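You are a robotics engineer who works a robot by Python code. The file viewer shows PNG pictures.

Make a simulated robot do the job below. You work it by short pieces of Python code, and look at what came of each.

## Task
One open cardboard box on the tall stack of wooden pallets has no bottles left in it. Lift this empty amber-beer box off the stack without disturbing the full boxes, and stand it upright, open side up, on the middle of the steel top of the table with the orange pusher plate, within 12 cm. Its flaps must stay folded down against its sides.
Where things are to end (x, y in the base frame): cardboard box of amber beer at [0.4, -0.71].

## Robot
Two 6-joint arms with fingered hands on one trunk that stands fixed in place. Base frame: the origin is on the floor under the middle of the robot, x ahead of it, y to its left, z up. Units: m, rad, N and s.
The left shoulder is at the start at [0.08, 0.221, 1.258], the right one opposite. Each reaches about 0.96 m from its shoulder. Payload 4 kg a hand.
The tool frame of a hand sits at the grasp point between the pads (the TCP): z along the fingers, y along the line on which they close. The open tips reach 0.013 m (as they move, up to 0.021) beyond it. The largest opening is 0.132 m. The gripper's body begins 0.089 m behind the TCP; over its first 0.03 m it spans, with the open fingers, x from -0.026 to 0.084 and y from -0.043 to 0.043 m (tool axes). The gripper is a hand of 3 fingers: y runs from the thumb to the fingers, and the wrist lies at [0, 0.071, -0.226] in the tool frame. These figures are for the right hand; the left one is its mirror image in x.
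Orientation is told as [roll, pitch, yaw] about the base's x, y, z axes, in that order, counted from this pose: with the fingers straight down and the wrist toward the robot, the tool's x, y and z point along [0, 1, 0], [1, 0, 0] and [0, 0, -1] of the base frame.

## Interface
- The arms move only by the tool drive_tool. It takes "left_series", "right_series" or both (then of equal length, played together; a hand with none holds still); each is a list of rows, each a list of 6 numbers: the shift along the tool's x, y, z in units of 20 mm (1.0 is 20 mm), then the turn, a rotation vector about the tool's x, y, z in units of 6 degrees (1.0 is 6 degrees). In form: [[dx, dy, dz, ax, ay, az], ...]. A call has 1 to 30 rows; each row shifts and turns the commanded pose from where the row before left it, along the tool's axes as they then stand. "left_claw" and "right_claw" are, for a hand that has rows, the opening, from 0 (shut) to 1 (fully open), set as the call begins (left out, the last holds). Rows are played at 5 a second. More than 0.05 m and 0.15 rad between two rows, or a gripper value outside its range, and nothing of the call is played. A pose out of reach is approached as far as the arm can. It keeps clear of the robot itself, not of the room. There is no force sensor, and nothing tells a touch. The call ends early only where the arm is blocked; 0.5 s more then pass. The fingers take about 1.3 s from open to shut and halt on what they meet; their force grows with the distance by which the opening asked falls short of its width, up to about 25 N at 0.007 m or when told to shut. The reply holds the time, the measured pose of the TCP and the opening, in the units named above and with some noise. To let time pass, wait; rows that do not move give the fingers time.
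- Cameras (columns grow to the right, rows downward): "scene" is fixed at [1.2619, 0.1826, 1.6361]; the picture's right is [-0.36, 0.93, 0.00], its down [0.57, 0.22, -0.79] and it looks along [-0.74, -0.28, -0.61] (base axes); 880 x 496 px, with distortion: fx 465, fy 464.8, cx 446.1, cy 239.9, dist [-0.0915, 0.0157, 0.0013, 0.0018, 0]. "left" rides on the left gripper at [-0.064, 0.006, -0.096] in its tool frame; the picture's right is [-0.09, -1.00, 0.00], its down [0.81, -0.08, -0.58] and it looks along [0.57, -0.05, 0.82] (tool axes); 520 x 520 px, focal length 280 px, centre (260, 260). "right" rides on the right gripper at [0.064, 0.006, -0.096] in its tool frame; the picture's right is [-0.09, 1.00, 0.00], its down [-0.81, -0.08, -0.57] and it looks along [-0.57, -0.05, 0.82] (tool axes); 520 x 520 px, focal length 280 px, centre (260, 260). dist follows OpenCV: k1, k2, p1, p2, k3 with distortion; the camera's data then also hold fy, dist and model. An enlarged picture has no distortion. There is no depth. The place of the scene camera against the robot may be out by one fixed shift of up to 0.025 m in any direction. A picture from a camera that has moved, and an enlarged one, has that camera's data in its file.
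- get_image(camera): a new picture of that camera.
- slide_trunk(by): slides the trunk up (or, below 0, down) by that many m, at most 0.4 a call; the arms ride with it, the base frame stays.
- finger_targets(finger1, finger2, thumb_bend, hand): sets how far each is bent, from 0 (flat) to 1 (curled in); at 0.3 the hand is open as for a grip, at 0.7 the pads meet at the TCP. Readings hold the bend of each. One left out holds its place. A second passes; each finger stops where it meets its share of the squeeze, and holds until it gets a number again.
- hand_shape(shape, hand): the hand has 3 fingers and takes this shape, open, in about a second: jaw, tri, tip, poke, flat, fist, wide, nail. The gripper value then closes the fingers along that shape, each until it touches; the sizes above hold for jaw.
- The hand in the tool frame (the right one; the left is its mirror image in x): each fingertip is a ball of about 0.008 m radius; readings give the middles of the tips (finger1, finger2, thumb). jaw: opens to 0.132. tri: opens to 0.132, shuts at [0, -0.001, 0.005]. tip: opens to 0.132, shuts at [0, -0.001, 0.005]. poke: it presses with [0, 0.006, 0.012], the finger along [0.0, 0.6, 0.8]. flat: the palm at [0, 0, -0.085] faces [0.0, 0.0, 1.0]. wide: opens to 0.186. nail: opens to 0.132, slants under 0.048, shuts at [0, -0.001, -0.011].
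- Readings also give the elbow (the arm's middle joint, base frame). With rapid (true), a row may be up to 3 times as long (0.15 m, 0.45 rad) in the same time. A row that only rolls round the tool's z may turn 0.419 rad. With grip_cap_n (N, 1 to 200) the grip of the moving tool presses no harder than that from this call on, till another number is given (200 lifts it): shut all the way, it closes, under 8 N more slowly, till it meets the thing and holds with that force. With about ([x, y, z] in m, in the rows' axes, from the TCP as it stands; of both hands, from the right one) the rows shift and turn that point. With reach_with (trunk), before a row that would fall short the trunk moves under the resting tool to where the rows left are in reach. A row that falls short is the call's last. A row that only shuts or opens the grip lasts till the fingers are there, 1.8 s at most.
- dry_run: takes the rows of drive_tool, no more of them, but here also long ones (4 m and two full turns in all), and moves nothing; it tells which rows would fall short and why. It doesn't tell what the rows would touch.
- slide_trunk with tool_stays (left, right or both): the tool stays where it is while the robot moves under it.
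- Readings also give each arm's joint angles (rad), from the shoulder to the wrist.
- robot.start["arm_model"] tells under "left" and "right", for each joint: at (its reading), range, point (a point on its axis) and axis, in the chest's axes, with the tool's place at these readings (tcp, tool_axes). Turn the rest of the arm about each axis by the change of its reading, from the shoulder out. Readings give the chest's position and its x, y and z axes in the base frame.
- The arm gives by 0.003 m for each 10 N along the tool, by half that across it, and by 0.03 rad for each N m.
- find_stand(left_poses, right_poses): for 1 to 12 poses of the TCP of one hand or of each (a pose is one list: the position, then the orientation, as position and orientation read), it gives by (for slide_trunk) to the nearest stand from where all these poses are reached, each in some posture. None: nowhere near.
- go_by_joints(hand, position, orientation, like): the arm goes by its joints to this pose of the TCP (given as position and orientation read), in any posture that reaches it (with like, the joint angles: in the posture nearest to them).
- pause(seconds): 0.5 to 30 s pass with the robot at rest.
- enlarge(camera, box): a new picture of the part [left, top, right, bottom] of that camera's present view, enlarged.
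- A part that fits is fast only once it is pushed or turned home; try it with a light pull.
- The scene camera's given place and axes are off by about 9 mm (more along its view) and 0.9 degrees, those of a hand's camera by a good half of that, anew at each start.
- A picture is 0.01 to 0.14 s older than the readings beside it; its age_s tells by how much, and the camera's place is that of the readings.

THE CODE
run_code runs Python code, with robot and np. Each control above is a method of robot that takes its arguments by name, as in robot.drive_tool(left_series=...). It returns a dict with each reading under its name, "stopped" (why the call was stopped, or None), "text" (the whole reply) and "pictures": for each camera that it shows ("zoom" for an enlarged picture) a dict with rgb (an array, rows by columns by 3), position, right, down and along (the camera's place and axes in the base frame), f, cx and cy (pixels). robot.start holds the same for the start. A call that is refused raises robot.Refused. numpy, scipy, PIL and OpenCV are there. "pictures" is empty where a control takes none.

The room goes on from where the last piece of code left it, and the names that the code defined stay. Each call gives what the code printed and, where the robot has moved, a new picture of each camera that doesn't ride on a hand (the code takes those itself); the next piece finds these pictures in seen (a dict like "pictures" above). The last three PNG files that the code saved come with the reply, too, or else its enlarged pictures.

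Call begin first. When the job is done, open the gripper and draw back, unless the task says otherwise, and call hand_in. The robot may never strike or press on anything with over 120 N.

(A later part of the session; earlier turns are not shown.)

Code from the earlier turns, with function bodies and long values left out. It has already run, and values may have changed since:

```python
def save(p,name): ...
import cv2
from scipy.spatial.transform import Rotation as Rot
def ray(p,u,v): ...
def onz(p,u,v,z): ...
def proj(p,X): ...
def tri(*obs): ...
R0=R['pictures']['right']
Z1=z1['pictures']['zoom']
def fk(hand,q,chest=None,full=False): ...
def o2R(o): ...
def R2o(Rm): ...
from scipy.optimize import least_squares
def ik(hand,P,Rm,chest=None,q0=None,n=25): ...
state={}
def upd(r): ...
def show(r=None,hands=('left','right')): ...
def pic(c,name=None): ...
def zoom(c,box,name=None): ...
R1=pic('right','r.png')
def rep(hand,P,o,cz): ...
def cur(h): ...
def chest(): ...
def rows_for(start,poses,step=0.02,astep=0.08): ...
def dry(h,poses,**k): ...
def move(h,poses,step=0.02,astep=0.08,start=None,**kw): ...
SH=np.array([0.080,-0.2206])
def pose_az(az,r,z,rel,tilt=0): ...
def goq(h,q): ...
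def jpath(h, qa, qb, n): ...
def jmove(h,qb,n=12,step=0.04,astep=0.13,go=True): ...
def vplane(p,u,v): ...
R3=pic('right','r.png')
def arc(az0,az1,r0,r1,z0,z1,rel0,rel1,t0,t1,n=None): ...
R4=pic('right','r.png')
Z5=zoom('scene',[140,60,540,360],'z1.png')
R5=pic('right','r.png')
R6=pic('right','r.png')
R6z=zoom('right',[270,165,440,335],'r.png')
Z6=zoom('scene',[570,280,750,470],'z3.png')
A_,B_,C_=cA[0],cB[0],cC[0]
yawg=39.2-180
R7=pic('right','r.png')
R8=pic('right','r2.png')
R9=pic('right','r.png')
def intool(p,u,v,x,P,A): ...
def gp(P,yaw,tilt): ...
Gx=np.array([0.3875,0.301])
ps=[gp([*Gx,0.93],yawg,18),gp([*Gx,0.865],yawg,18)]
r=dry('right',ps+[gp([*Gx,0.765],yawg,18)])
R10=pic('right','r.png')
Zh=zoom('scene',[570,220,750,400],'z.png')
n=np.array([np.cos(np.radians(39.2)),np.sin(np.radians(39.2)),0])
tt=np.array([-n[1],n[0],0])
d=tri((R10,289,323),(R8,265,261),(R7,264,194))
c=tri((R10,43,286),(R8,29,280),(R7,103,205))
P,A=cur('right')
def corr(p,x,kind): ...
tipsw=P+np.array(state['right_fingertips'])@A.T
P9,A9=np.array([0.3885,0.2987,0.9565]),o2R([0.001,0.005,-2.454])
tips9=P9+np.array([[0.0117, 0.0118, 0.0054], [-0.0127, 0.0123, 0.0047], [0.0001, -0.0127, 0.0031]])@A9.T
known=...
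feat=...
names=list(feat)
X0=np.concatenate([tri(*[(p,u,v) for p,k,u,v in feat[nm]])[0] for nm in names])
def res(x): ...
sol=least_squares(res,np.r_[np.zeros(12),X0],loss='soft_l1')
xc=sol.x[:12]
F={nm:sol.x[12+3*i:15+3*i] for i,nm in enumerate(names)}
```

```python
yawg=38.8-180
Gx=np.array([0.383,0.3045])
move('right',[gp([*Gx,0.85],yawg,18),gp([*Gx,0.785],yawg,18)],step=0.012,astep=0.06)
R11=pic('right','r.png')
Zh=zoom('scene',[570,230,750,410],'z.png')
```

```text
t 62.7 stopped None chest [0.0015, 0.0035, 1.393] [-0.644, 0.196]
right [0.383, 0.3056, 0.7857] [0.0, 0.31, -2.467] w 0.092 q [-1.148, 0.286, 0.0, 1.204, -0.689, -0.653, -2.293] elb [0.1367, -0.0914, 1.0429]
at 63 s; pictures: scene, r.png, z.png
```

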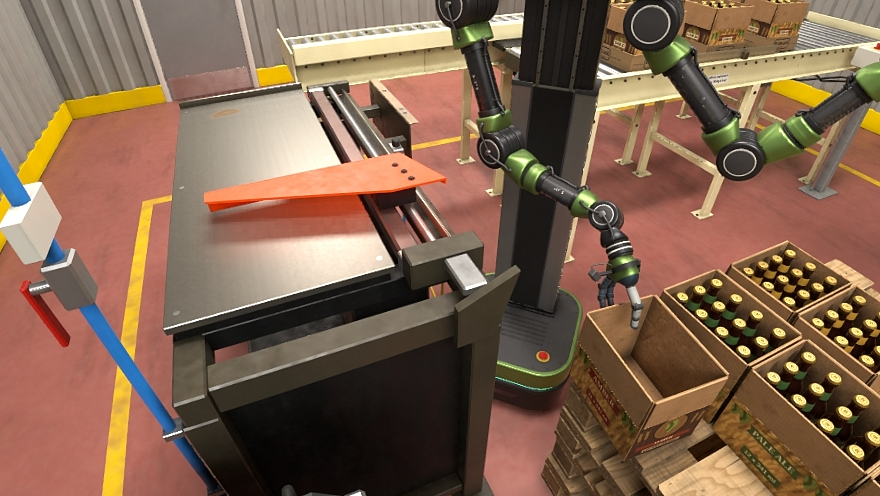

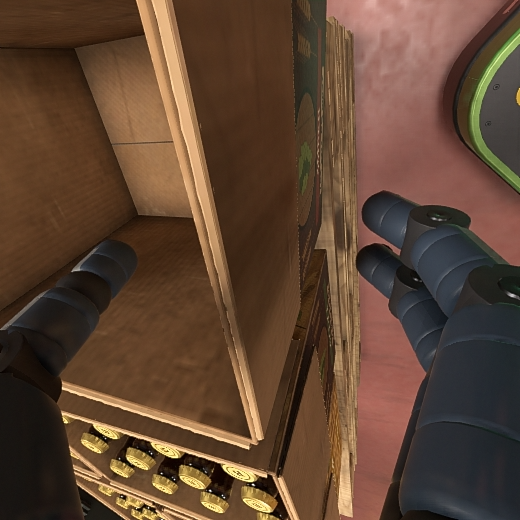

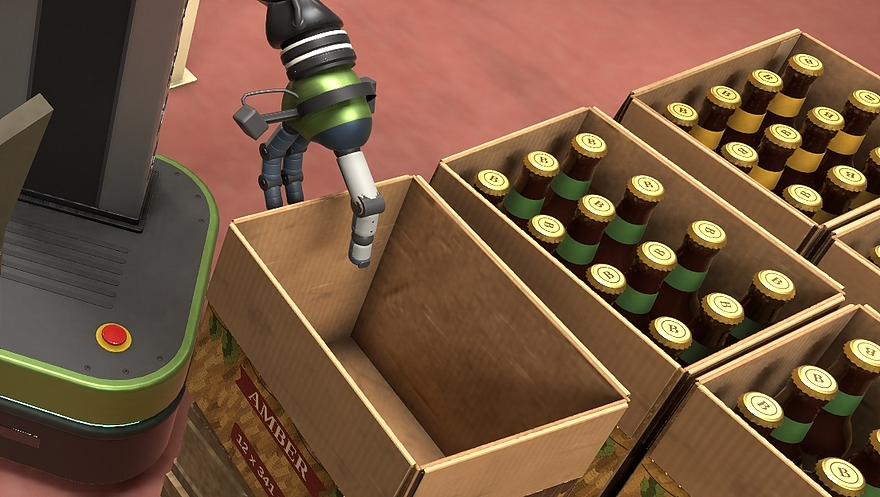

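```python
def ch(p): return corr(p,xc,'h')
def cs(p): return corr(p,xc,'s')
print('D',tri((ch(R11),255,440),(ch(R10),289,323),(ch(R8),265,261)))
# rim line as intersection of two view planes
def plane(p,a,b):
    o,d1=ray(p,*a);_,d2=ray(p,*b);m=np.cross(d1,d2);m/=np.linalg.norm(m);return m,m@o
m1,c1=plane(ch(R11),(255,440),(153,0)); m2,c2=plane(ch(R10),(289,323),(277,0))
X=np.linalg.solve(np.array([m1,m2,tt]),[c1,c2,-0.005]); print('rim',X,X@n)
for q in ((293,0),(300,250)):
    o,d=ray(ch(R11),*q); Y=o+d*((0.4845-o@n)/(d@n)); print('flap edge',Y)
print(cur('right')[0]@n)
```

```text
D (array([0.3218, 0.3778, 0.8128]), [0.0008735588996775937, 0.001426046779518734, 0.0011013081336610398])
rim [0.3795 0.303  0.816 ] 0.4856007444829777
flap edge [0.4318 0.2372 0.7111]
flap edge [0.3496 0.338  0.7075]
0.4899518940680792
at 63 s; pictures: none, as the robot has not moved
```

```python
Gp=0.4868*n+(-0.0045)*tt; Gp[2]=0.751; print(Gp)
move('right',[gp(Gp,yawg,18)],step=0.008,astep=0.06)
R12=pic('right','r0.png')
r=upd(robot.drive_tool(right_series=[[0]*6]*2,right_claw=0.25)); print(r['right_fingertips'],r['right_grip_width'])
R13=pic('right','r.png')
Zh=zoom('scene',[570,240,750,470],'z.png')
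```

```text
[0.3801 0.3042 0.751 ]
t 64.1 stopped None chest [0.0016, 0.0035, 1.393] [-0.644, 0.196]
right [0.3818, 0.3033, 0.7505] [0.002, 0.315, -2.461] w 0.092 q [-1.152, 0.304, 0.0, 1.075, -0.803, -0.567, -2.161] elb [0.14, -0.0858, 1.0477]
[[0.0123, 0.0236, 0.0053], [-0.0123, 0.0235, 0.0042], [0.0002, -0.0257, 0.0039]] 0.0316
at 66 s; pictures: scene, r0.png, r.png, z.png
```

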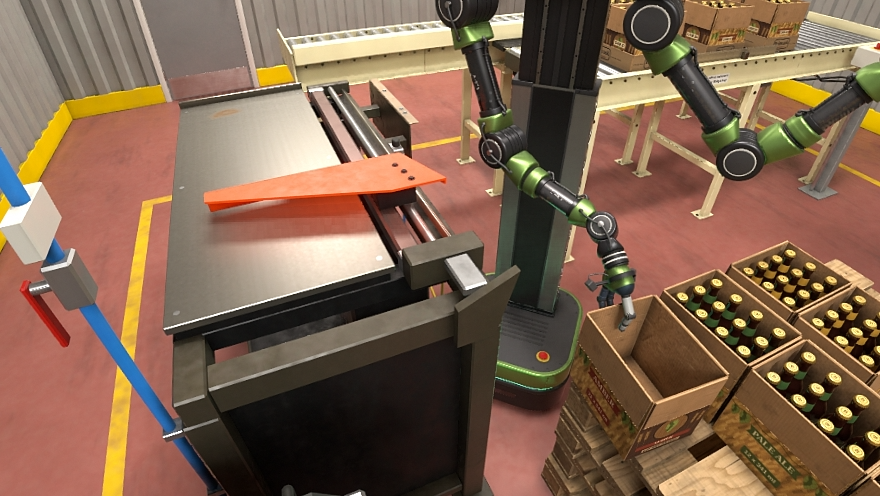

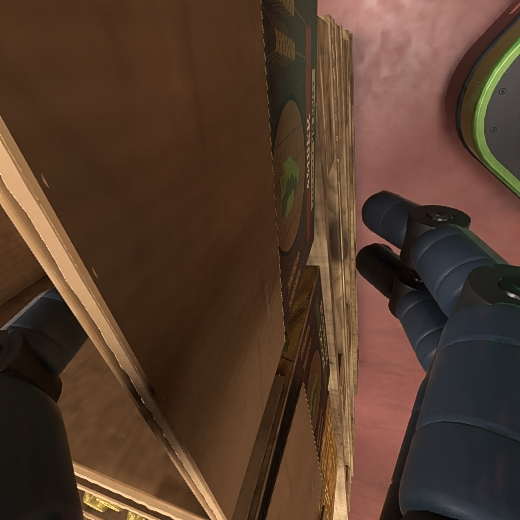

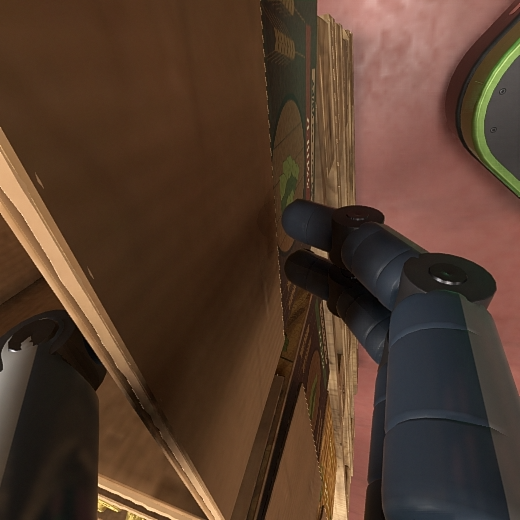

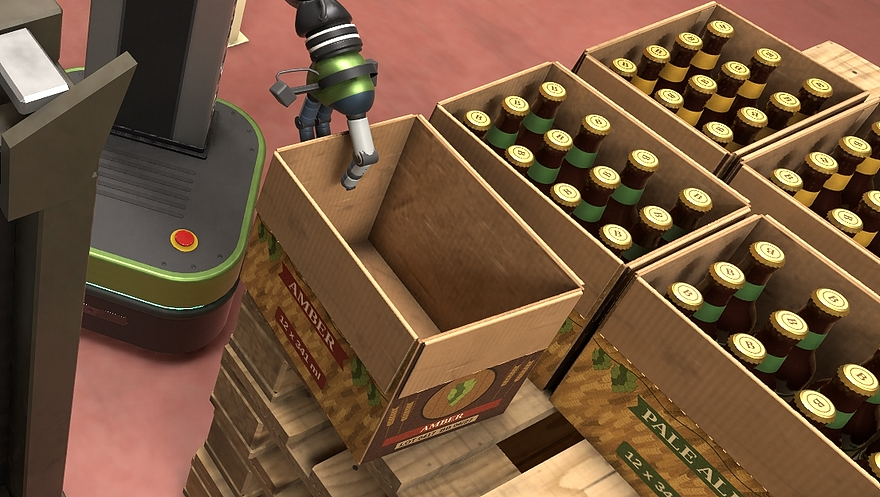

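```python
r=upd(robot.drive_tool(right_series=[[0]*6]*4,right_claw=0.0)); print(r['right_fingertips'],r['right_grip_width'],r['right_bend']); show(hands=('right',))
R14=pic('right','r0.png')
move('right',[gp(Gp+[0,0,0.025],yawg,18)],step=0.005,astep=0.06)
print(state['right_fingertips'])
R15=pic('right','r.png')
Zh=zoom('scene',[570,240,750,470],'z.png')
```

```text
[[0.0121, 0.0101, 0.0044], [-0.0124, 0.0096, 0.006], [-0.0004, -0.01, 0.0028]] 0.0045 [0.69, 0.69, 0.69]
t 68.8 stopped None chest [0.0017, 0.0036, 1.393] [-0.644, 0.196]
right [0.3816, 0.3034, 0.75] [0.002, 0.311, -2.457] w 0.0045 q [-1.152, 0.305, 0.0, 1.072, -0.796, -0.569, -2.168] elb [0.1364, -0.0841, 1.0453]
t 70.4 stopped None chest [0.0017, 0.0036, 1.393] [-0.644, 0.196]
right [0.3816, 0.3038, 0.7772] [0.0, 0.318, -2.47] w 0.0046 q [-1.159, 0.281, 0.0, 1.183, -0.733, -0.637, -2.243] elb [0.1396, -0.0926, 1.0445]
[[0.0121, 0.0101, 0.0044], [-0.0124, 0.0096, 0.006], [-0.0004, -0.01, 0.0028]]
at 70 s; pictures: scene, r0.png, r.png, z.png
```

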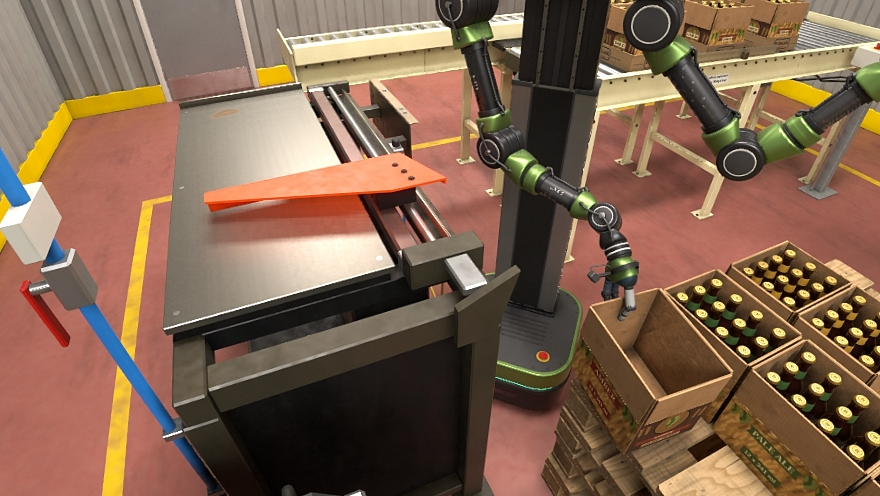

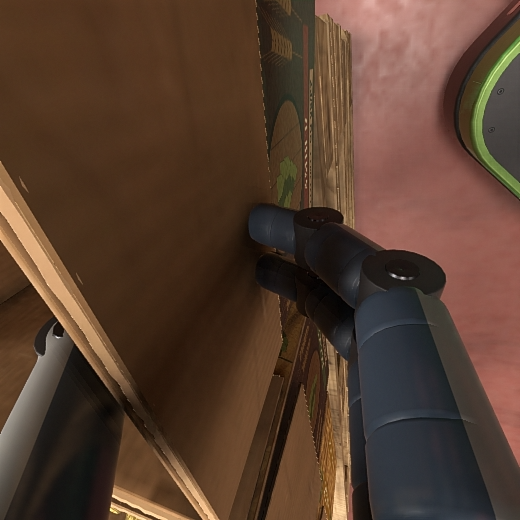

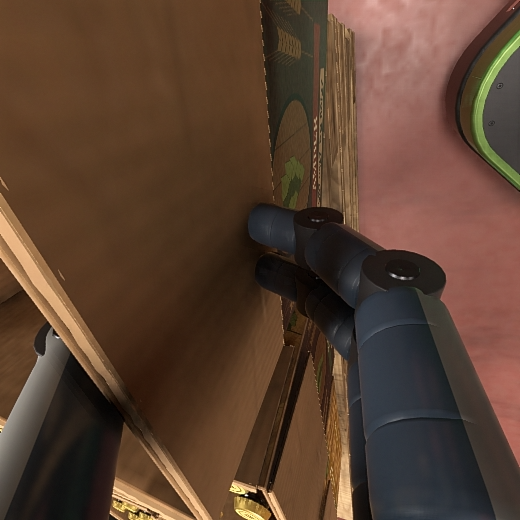

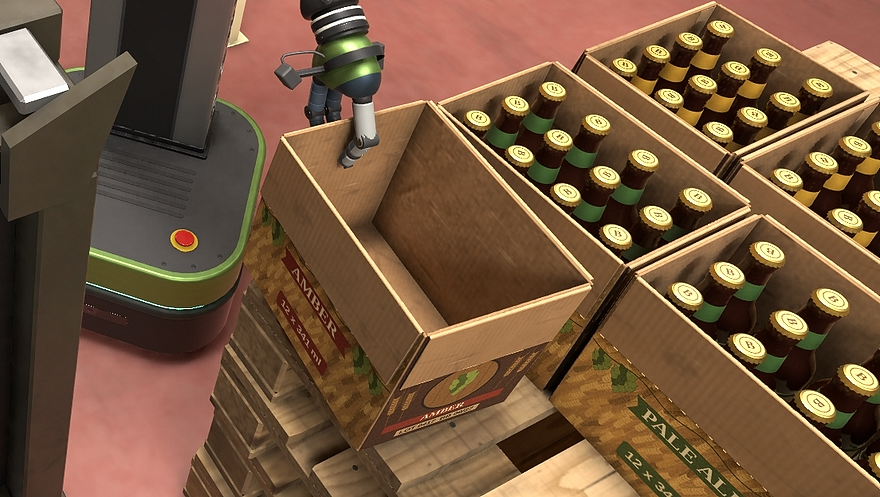

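```python
move('right',[gp(Gp+[0,0,0.08]-0.008*tt,yawg,18),gp(Gp+[0,0,0.29]-0.012*tt,yawg,18)],step=0.012,astep=0.06)
print(state['right_fingertips'])
R16=pic('right','r.png')
Zh=zoom('scene',[560,140,800,470],'z.png')
```

```text
t 75.9 stopped None chest [0.0018, 0.0037, 1.393] [-0.644, 0.196]
right [0.3869, 0.2942, 1.0408] [0.003, 0.319, -2.463] w 0.0046 q [-1.138, 0.379, 0.0, 1.84, -0.403, -1.274, -2.765] elb [0.151, -0.0632, 1.0588]
[[0.0121, 0.0101, 0.0044], [-0.0124, 0.0096, 0.006], [-0.0004, -0.01, 0.0028]]
at 76 s; pictures: scene, r.png, z.png
```

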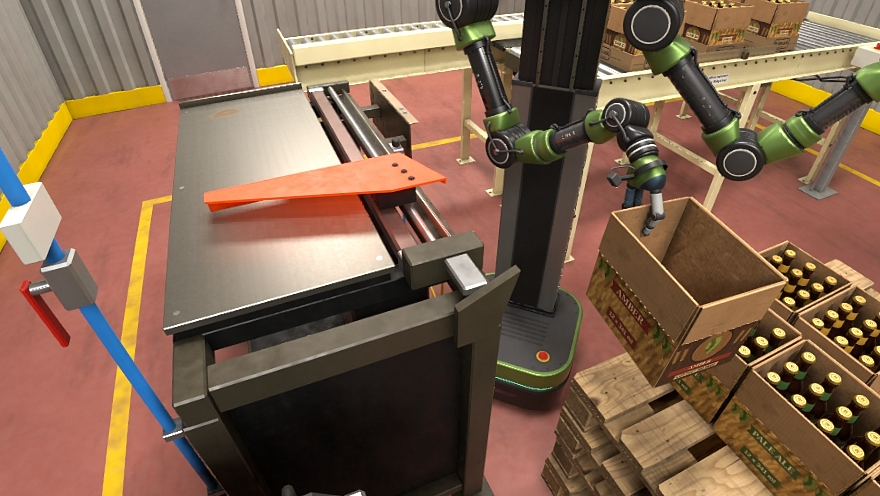

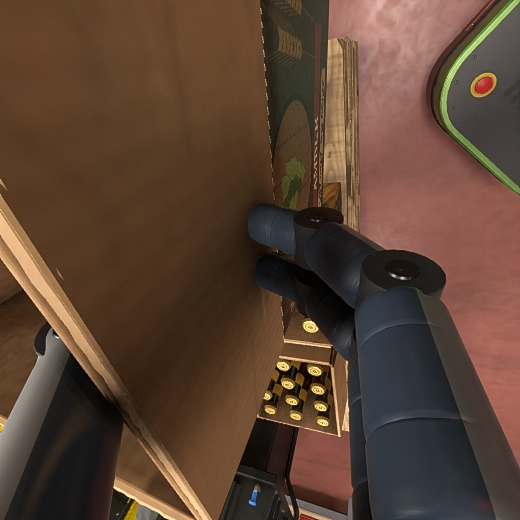

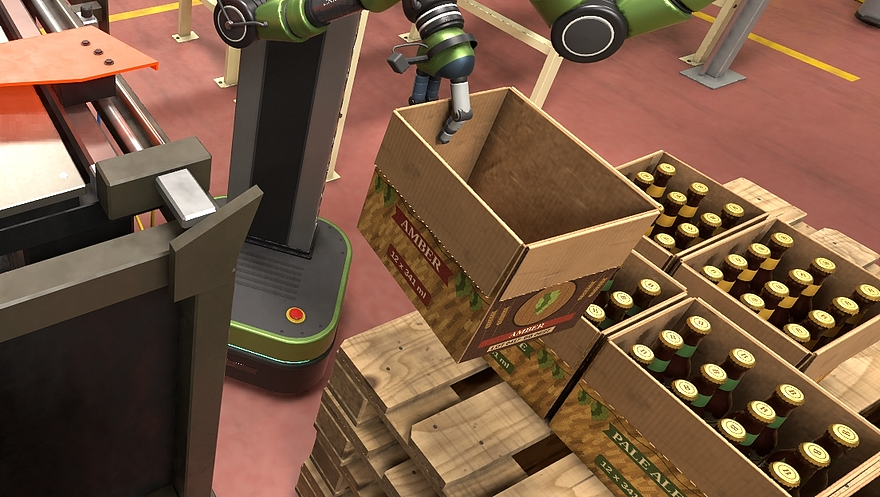

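```python
LX,LY,LZ=0.251,0.194,0.237
BM={'A':(-LX/2,-LY/2,LZ),'B':(LX/2,-LY/2,LZ),'C':(LX/2,LY/2,LZ),'D':(-LX/2,LY/2,LZ),'Ab':(-LX/2,-LY/2,0),'Bb':(LX/2,-LY/2,0),'Cb':(LX/2,LY/2,0),'Db':(-LX/2,LY/2,0)}
def fitbox(obs,x0,prior=None):
    def f(x):
        Rm=Rot.from_euler('xyz',x[3:]).as_matrix()
        out=[proj(p,x[:3]+Rm@np.array(BM[k]))[0]-uv for p,k,uv in obs]
        if prior: out.append(prior(x,Rm))
        return np.concatenate(out)
    r=least_squares(f,x0); return r.x,np.sqrt(np.mean(r.fun**2))
c6=cs(Z6)
x,e=fitbox([(c6,'A',(243,82)),(c6,'B',(417,310)),(c6,'C',(610,248)),(c6,'D',(417,39)),(c6,'Ab',(200,233)),(c6,'Bb',(344,458))],[0.48,0.38,0.58,0,0,0.68]); print(x[:3],np.degrees(x[3:]),e)
c_=cs(Zh)
x,e=fitbox([(c_,'A',(395,110)),(c_,'B',(526,245)),(c_,'C',(661,209)),(c_,'D',(511,87)),(c_,'Ab',(357,225)),(c_,'Bb',(459,363))],[0.48,0.38,0.87,0,0,0.68]); print(x[:3],np.degrees(x[3:]),e)
P,A=cur('right'); Rb=Rot.from_euler('xyz',x[3:]).as_matrix()
print('box in tool',A.T@(x[:3]-P), 'rel',(x[:3]-P)@n,(x[:3]-P)@tt,(x[:3]-P)[2])
r=upd(robot.slide_trunk(by=0.18)); show(hands=('right',))
```

```text
[0.4843 0.3828 0.5784] [-0.5777 -0.1789 39.5472] 1.6692947405390193
[0.4783 0.3698 0.8645] [-0.3428  2.9843 39.8551] 1.0759576957130026
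box in tool [-0.0021 -0.0573  0.2045] rel 0.11854830345726325 0.0008070951764800212 -0.17626237195335648
t 78.9 stopped None chest [0.0021, 0.0034, 1.5695] [-0.824, 0.016]
right [0.3858, 0.2949, 1.2188] [0.003, 0.317, -2.463] w 0.0046 q [-1.138, 0.38, 0.0, 1.845, -0.403, -1.281, -2.766] elb [0.1529, -0.0624, 1.235]
at 79 s; pictures: scene
```

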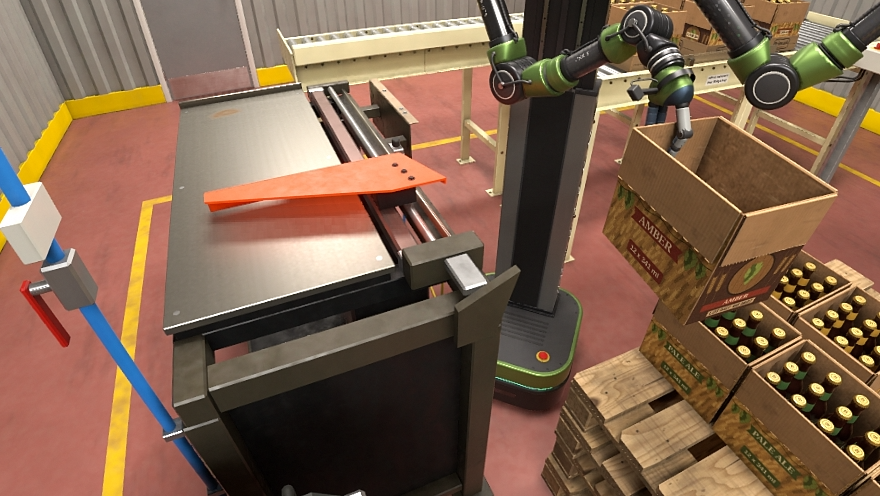

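```python
c5=cs(Z5)
print('pusher edge',[onz(c5,*q,1.04) for q in ((229,224),(460,178),(545,163))])
tc=[onz(c5,*q,0.976) for q in [(158,444),(539,340),(386,56),(184,84)]]; print('table',tc,np.mean(tc,0))
Cn=np.array([0.385,-0.725])
for bd in (-135,-120,-80,-70):
    u=np.array([np.cos(np.radians(bd)),np.sin(np.radians(bd))]); T=Cn-0.127*u
    az=np.degrees(np.arctan2(*(T-SH)[::-1])); print(bd,T,az,np.linalg.norm(T-SH),bd+180-az)
    for zz in (1.146,1.22,1.30):
        so=ik('right',*gp([*T,zz],bd+180,21),chest(),q0=[0.8,0.5,0,1.7,-0.7,-1.5,-2.4]); print('   ',zz,so[0].round(2) if so else None)
```

```text
pusher edge [array([ 0.6144, -0.6854,  1.04  ]), array([ 0.3698, -0.4383,  1.04  ]), array([ 0.2733, -0.3317,  1.04  ])]
table [array([ 0.9361, -0.5045,  0.976 ]), array([ 0.6158, -0.1772,  0.976 ]), array([-0.1882, -0.998 ,  0.976 ]), array([ 0.1255, -1.3227,  0.976 ])] [ 0.3723 -0.7506  0.976 ]
-135 [ 0.4748 -0.6352] -46.40095985325841 0.5725033612033874 91.40095985325841
    1.146 [ 0.56  0.62  0.    1.18 -1.11 -1.88 -1.68]
    1.22 [ 0.56  0.67  0.    1.32 -1.17 -1.96 -1.85]
    1.3 None
-120 [ 0.4485 -0.615 ] -46.94548137532717 0.5397733447736252 106.94548137532718
    1.146 [ 0.55  0.42  0.    1.52 -1.09 -1.73 -1.91]
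    1.22 [ 0.55  0.49  0.    1.64 -1.12 -1.81 -2.08]
    1.3 [ 0.55  0.6   0.    1.72 -1.17 -1.89 -2.26]
-80 [ 0.3629 -0.5999] -53.280269914234175 0.473233166524522 153.28026991423417
    1.146 [ 0.74 -0.01  0.    2.09 -0.61 -1.2  -2.54]
    1.22 [ 0.74  0.1   0.    2.22 -0.57 -1.39 -2.67]
    1.3 [ 0.74  0.26  0.    2.3  -0.56 -1.6  -2.81]
-70 [ 0.3416 -0.6057] -55.81246151155453 0.4654953234821589 165.81246151155455
    1.146 [ 0.87 -0.07  0.    2.16 -0.35 -1.08 -2.79]
    1.22 [ 0.87  0.04  0.    2.29 -0.32 -1.31 -2.88]
    1.3 [ 0.87  0.22  0.    2.38 -0.31 -1.56 -2.96]
at 79 s; pictures: none, as the robot has not moved
```

```python
ps=[pose_az(57,0.58,1.31,155,21)]+arc(57,5,0.58,0.52,1.31,1.31,155,142,21,21)
r=dry('right',ps,step=0.026,astep=0.09)
if 'every row' in r['text']: move('right',ps,step=0.026,astep=0.09)
R17=pic('right','r.png'); print(state['right_fingertips'])
```

```text
26 rows
every row is in reach
right fingertips at the last pose, as now bent (base frame): [[0.584, -0.182, 1.302], [0.598, -0.162, 1.302], [0.605, -0.181, 1.311]]
t 85.3 stopped None chest [0.0026, 0.0037, 1.5694] [-0.824, 0.016]
right [0.5979, -0.1759, 1.3103] [0.003, 0.365, 2.564] w 0.0043 q [-0.302, 0.403, 0.0, 2.122, -0.742, -1.646, -2.677] elb [0.2539, -0.1668, 1.2384]
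[[0.0119, 0.0101, 0.0045], [-0.0122, 0.0102, 0.0039], [-0.0004, -0.01, 0.0028]]
at 85 s; pictures: scene, r.png
```

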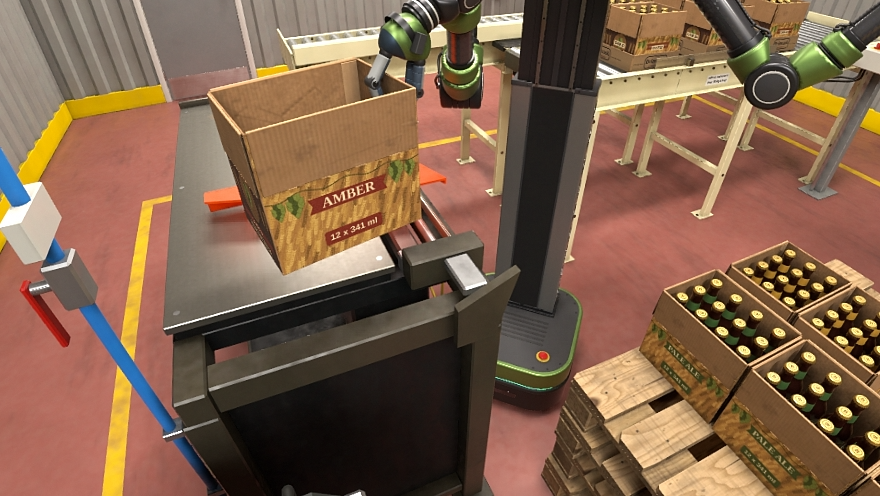

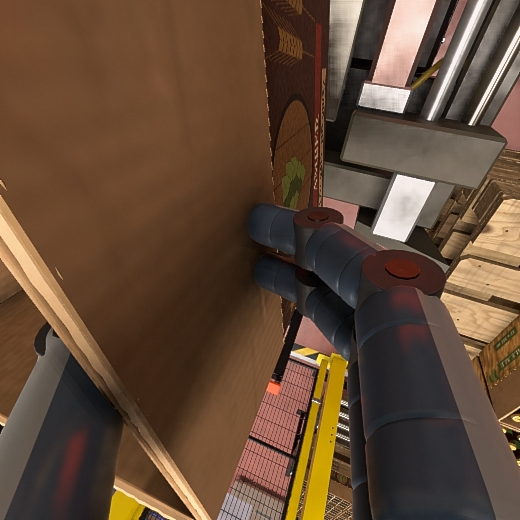

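```python
bd=-128
u=np.array([np.cos(np.radians(bd)),np.sin(np.radians(bd))]); T=Cn-0.127*u; print(T)
azT=np.degrees(np.arctan2(*(T-SH)[::-1]))
ps=arc(5,azT,0.52,0.55,1.31,1.29,142,115,21,21)+[gp([*T,1.25],bd+180,21)]
r=dry('right',ps,step=0.026,astep=0.09)
if 'every row' in r['text']: move('right',ps,step=0.026,astep=0.09)
R18=pic('right','r.png'); print(state['right_fingertips'])
Zh=zoom('scene',[140,10,400,240],'z.png')
```

```text
[ 0.4632 -0.6249]
26 rows
every row is in reach
right fingertips at the last pose, as now bent (base frame): [[0.459, -0.611, 1.24], [0.478, -0.626, 1.24], [0.458, -0.632, 1.248]]
t 91.8 stopped None chest [0.0032, 0.0005, 1.5699] [-0.824, 0.016]
right [0.4639, -0.6251, 1.2477] [0.0, 0.36, 0.909] w 0.0043 q [0.553, 0.604, 0.0, 1.536, -1.171, -1.922, -2.039] elb [0.2867, -0.349, 1.2827]
[[0.0119, 0.0101, 0.0045], [-0.0122, 0.0102, 0.0039], [-0.0004, -0.01, 0.0028]]
at 92 s; pictures: scene, r.png, z.png
```

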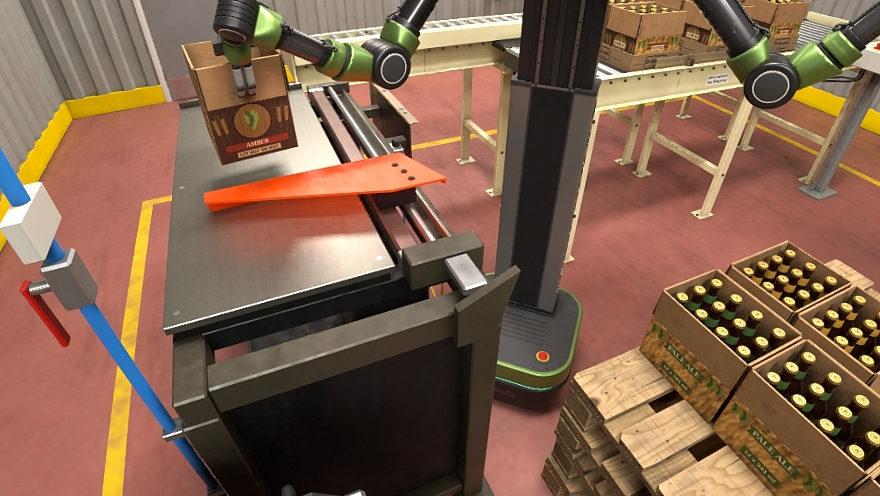

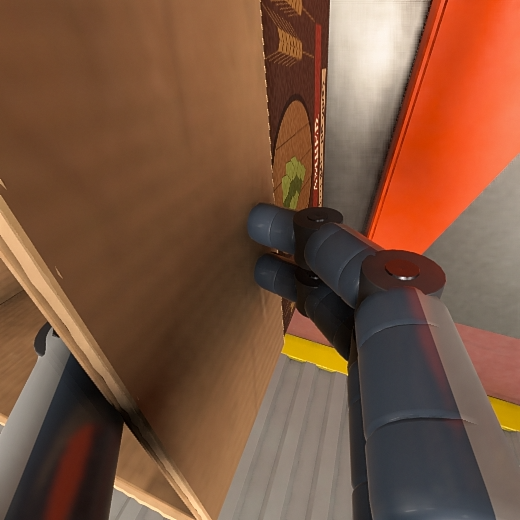

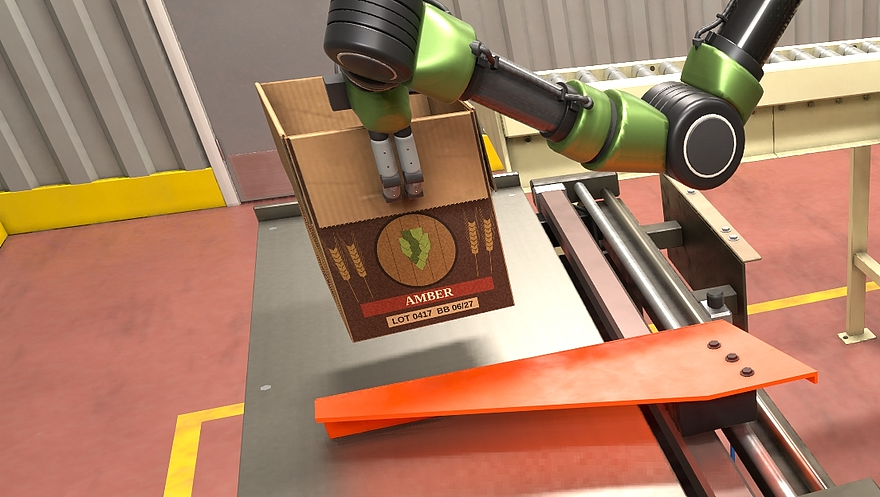

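```python
c_=cs(Zh)
obs=[(c_,'D',(286,136)),(c_,'A',(474,110)),(c_,'C',(257,84)),(c_,'Db',(353,342)),(c_,'Ab',(515,305))]
x,e=fitbox(obs,[0.385,-0.725,1.08,0,0,np.radians(-128)]); print(x[:3],np.degrees(x[3:]),e)
for q in ((438,0),(372,232)): print('pusher edge',onz(ch(R18),*q,1.04))
move('right',[gp([*T,1.165],bd+180,21)],step=0.008,astep=0.06,start=None)
R19=pic('right','r.png')
Zh=zoom('scene',[160,50,360,230],'z.png')
```

```text
[ 0.3886 -0.7238  1.0732] [   1.1808    1.2368 -126.807 ] 0.19031911690395734
pusher edge [ 0.4389 -0.5167  1.04  ]
pusher edge [ 0.574  -0.6457  1.04  ]
t 94.4 stopped None chest [0.003, 0.0006, 1.5699] [-0.824, 0.016]
right [0.4634, -0.6243, 1.1645] [-0.002, 0.362, 0.909] w 0.0043 q [0.55, 0.518, 0.0, 1.424, -1.119, -1.841, -1.848] elb [0.2688, -0.3346, 1.2641]
at 94 s; pictures: scene, r.png, z.png
```

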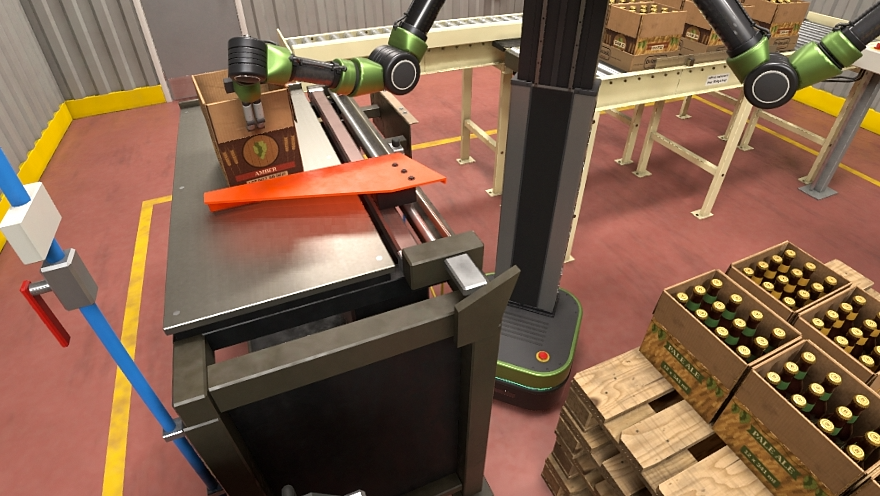

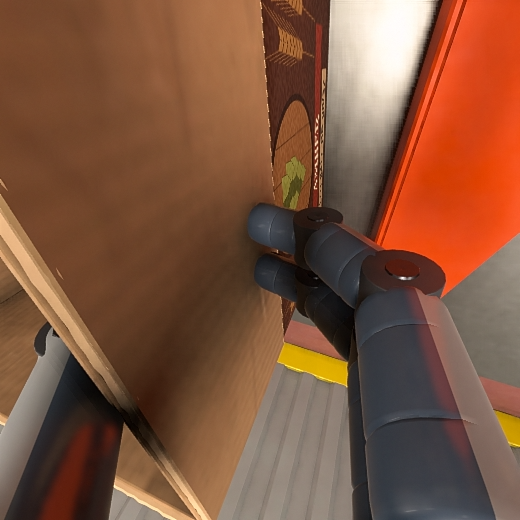

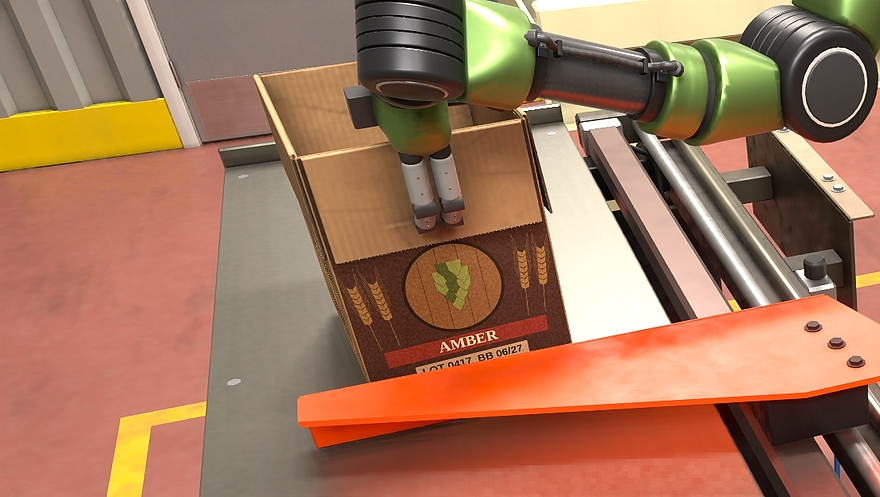

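```python
def gray(p): return cv2.cvtColor(p['rgb'].astype('uint8'),cv2.COLOR_RGB2GRAY).astype('float32')
def shift(a,b,box):
    l,t,r_,bt=box; g0=gray(a)[t:bt,l:r_]; m=20
    g1=gray(b)[max(t-m,0):bt+m,max(l-m,0):r_+m]
    c=cv2.matchTemplate(g1,g0,cv2.TM_CCOEFF_NORMED); iy,ix=np.unravel_index(c.argmax(),c.shape)
    def sub(v,i): return 0 if i in(0,len(v)-1) else 0.5*(v[i-1]-v[i+1])/(v[i-1]-2*v[i]+v[i+1])
    return round(float(ix+sub(c[iy],ix)-(l-max(l-m,0))),1),round(float(iy+sub(c[:,ix],iy)-(t-max(t-m,0))),1)
Zref=Zh; Rref_img=R19
zc=1.165; last=gp([*T,zc],bd+180,21)
def stepdown(dz):
    global zc,last
    zc-=dz; nx=gp([*T,zc],bd+180,21)
    upd(robot.drive_tool(right_series=rows_for(last,[nx],step=0.002))); last=nx
    a=pic('right','r.png'); b=zoom('scene',[160,50,360,230],'z.png')
    print(round(zc,4),state['right_position'],state['right_orientation'],'hand',shift(Rref_img,a,(272,25,322,190)),'label',shift(Zref,b,(400,245,510,335)),'far corner',shift(Zref,b,(245,62,300,110)),'wrist',shift(Zref,b,(365,60,455,110)))
for i in range(5): stepdown(0.003)
```

```text
1.162 [0.4621, -0.6232, 1.1621] [0.0, 0.362, 0.909] hand (-0.0, -0.0) label (1.0, 2.4) far corner (1.3, 2.6) wrist (1.9, 3.8)
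1.159 [0.4616, -0.6247, 1.158] [-0.002, 0.362, 0.909] hand (-0.0, 0.0) label (1.0, 5.4) far corner (1.4, 5.9) wrist (2.1, 8.1)
1.156 [0.4622, -0.6244, 1.155] [-0.002, 0.362, 0.909] hand (-0.0, 0.1) label (2.2, 8.4) far corner (2.8, 9.4) wrist (5.1, 12.8)
1.153 [0.4612, -0.625, 1.153] [-0.002, 0.362, 0.909] hand (-0.0, 0.1) label (2.8, 11.1) far corner (3.9, 12.2) wrist (6.6, 16.8)
1.15 [0.4618, -0.6242, 1.1496] [0.0, 0.364, 0.909] hand (-0.9, 0.2) label (3.8, 13.6) far corner (4.4, 14.0) wrist (6.1, 20.0)
at 99 s; pictures: scene, r.png, z.png
```

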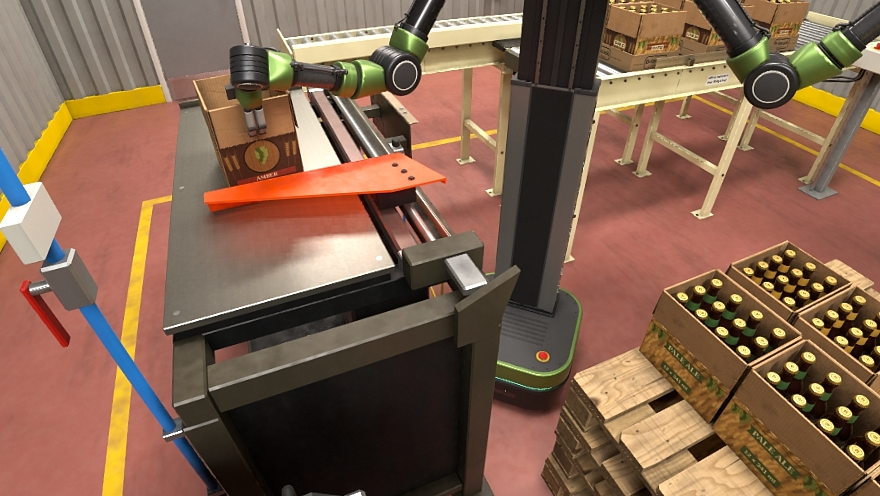

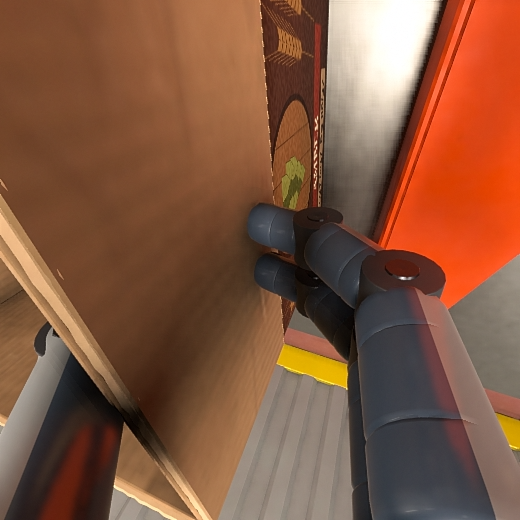

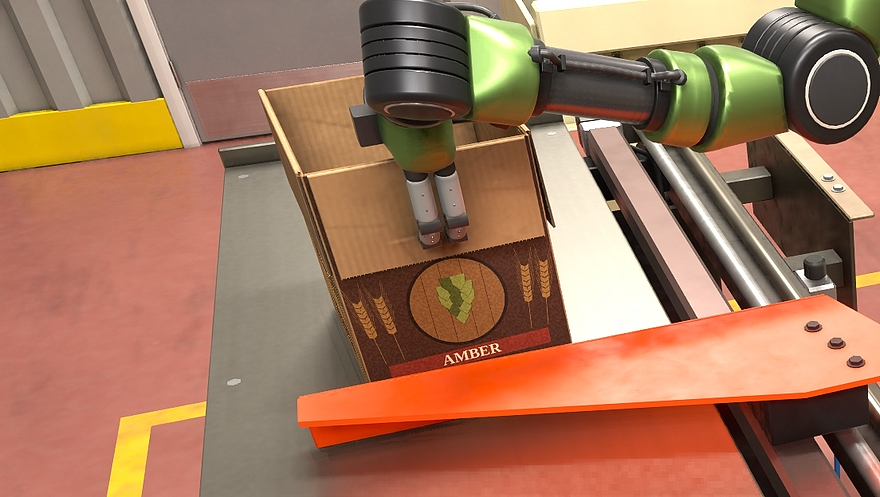

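```python
Zref=zoom('scene',[160,50,360,230])
def stepdown(dz):
    global zc,last
    zc-=dz; nx=gp([*T,zc],bd+180,21)
    upd(robot.drive_tool(right_series=rows_for(last,[nx],step=0.002))); last=nx
    a=pic('right','r.png'); b=zoom('scene',[160,50,360,230],'z.png')
    print(round(zc,4),state['right_position'],state['right_orientation'],'hand',shift(Rref_img,a,(272,25,322,190)),'label',shift(Zref,b,(400,258,510,345)),'far corner',shift(Zref,b,(250,76,305,124)),'wrist',shift(Zref,b,(370,80,460,130)))
for i in range(2): stepdown(0.002)
```

```text
1.148 [0.4627, -0.6254, 1.1475] [0.0, 0.366, 0.908] hand (-1.1, -0.8) label (0.3, 1.3) far corner (-0.1, 0.9) wrist (0.8, 2.6)
1.146 [0.4628, -0.6252, 1.1472] [0.0, 0.366, 0.908] hand (-1.4, -1.2) label (0.6, 1.8) far corner (-0.5, 0.8) wrist (0.8, 3.4)
at 100 s; pictures: scene, r.png, z.png
```

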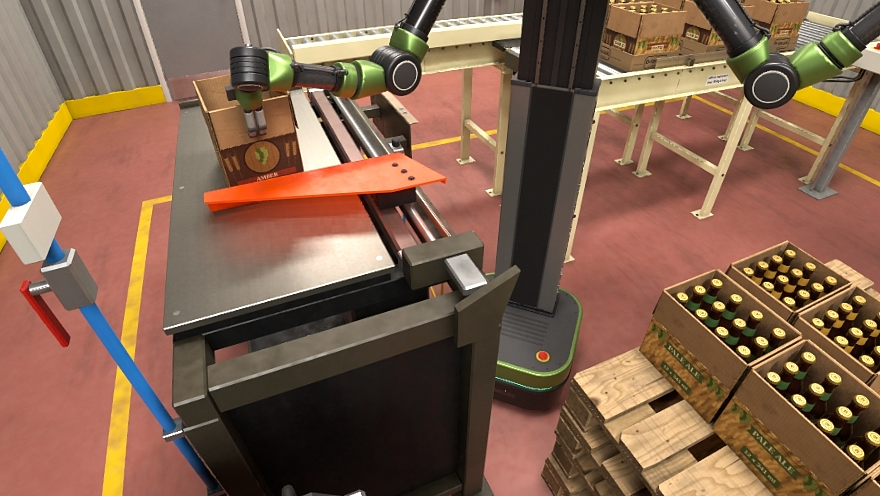

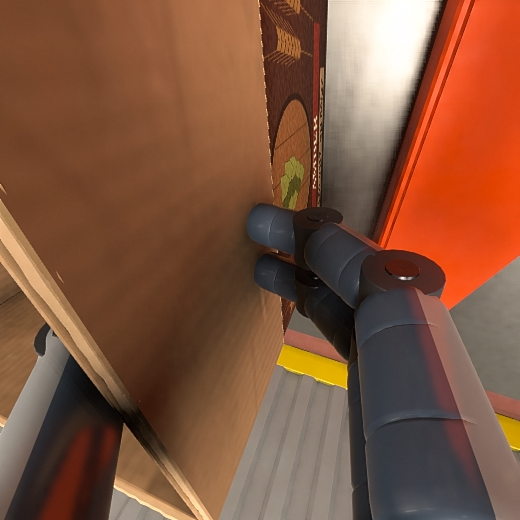

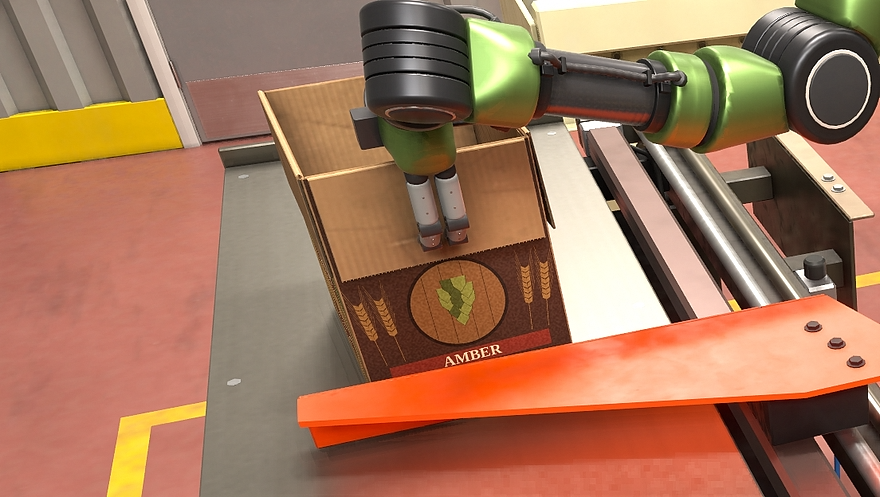

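```python
upd(robot.drive_tool(right_series=[[0]*6]*3,right_claw=0.15))
upd(robot.drive_tool(right_series=[[0]*6]*3,right_claw=0.65)); show(hands=('right',)); print(state['right_fingertips'])
a=pic('right','r.png'); b=zoom('scene',[160,50,360,230],'z.png')
print('label',shift(Zref,b,(400,270,510,345)),'far corner',shift(Zref,b,(250,76,305,124)))
r=dry('right',[gp([*T,1.27],bd+180,21)],step=0.012)
```

```text
t 102.9 stopped None chest [0.0025, 0.0009, 1.5692] [-0.824, 0.016]
right [0.4612, -0.6257, 1.146] [0.001, 0.369, 0.909] w 0.0861 q [0.55, 0.508, 0.0, 1.382, -1.112, -1.817, -1.803] elb [0.2654, -0.3349, 1.2609]
[[0.0123, 0.0503, 0.0062], [-0.0121, 0.0504, 0.0045], [-0.0005, -0.0518, 0.0046]]
label (0.7, 1.7) far corner (-0.5, 0.8)
11 rows
every row is in reach
right fingertips at the last pose, as now bent (base frame): [[0.482, -0.582, 1.247], [0.502, -0.595, 1.247], [0.433, -0.664, 1.285]]
at 103 s; pictures: scene, r.png, z.png
```

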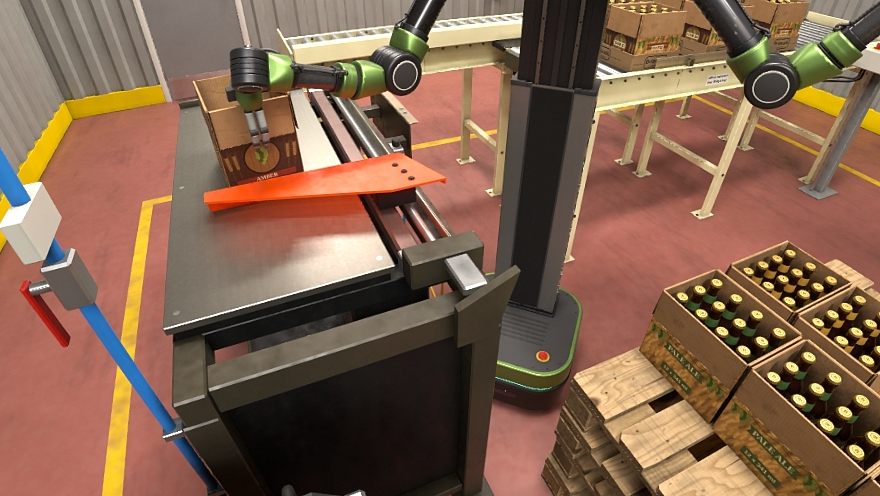

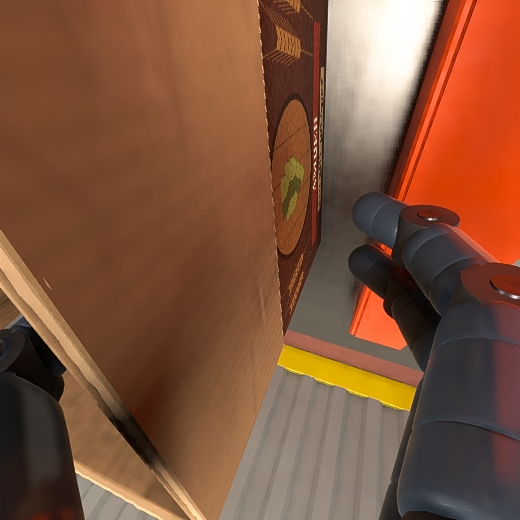

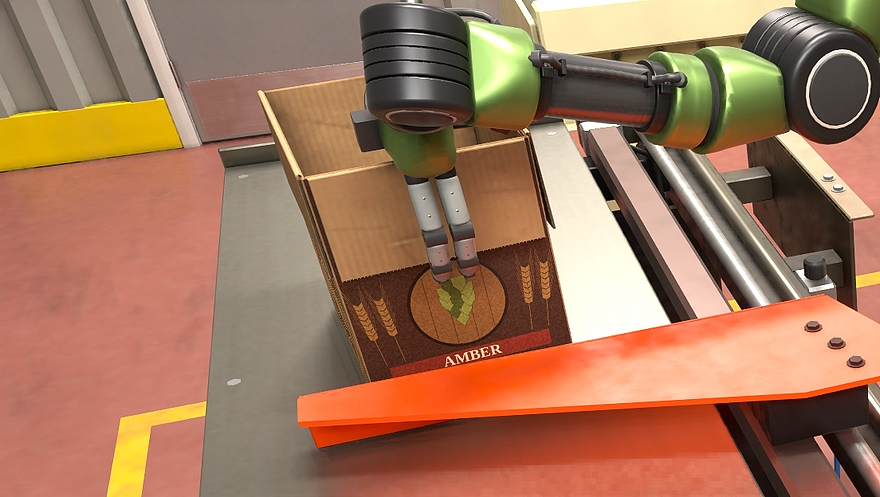

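```python
move('right',[gp([*T,1.27],bd+180,21)],step=0.012)
R20=pic('right','r0.png')
ps=[pose_az(-48,0.56,1.36,130,21)]+arc(-48,-88,0.56,0.60,1.36,1.40,130,145,21,21)
r=dry('right',ps,step=0.035,astep=0.1)
if 'every row' in r['text']: move('right',ps,step=0.035,astep=0.1,right_claw=1.0)
R21=pic('right','r.png')
Zf=zoom('scene',[160,50,360,230],'z.png')
```

```text
t 105.7 stopped None chest [0.0026, 0.0008, 1.5691] [-0.824, 0.016]
right [0.4643, -0.6243, 1.2718] [-0.001, 0.369, 0.909] w 0.0861 q [0.55, 0.632, 0.0, 1.557, -1.199, -1.939, -2.087] elb [0.2955, -0.3532, 1.2902]
24 rows
every row is in reach
right fingertips at the last pose, as now bent (base frame): [[0.114, -0.775, 1.374], [0.135, -0.788, 1.375], [0.072, -0.861, 1.412]]
t 111.1 stopped None chest [0.0017, -0.0001, 1.5691] [-0.824, 0.016]
right [0.0992, -0.82, 1.3973] [0.003, 0.365, 0.993] w 0.1318 q [1.365, 0.717, 0.0, 1.873, -0.67, -1.662, -2.763] elb [0.1402, -0.4937, 1.3125]
at 111 s; pictures: scene, r0.png, r.png, z.png
```

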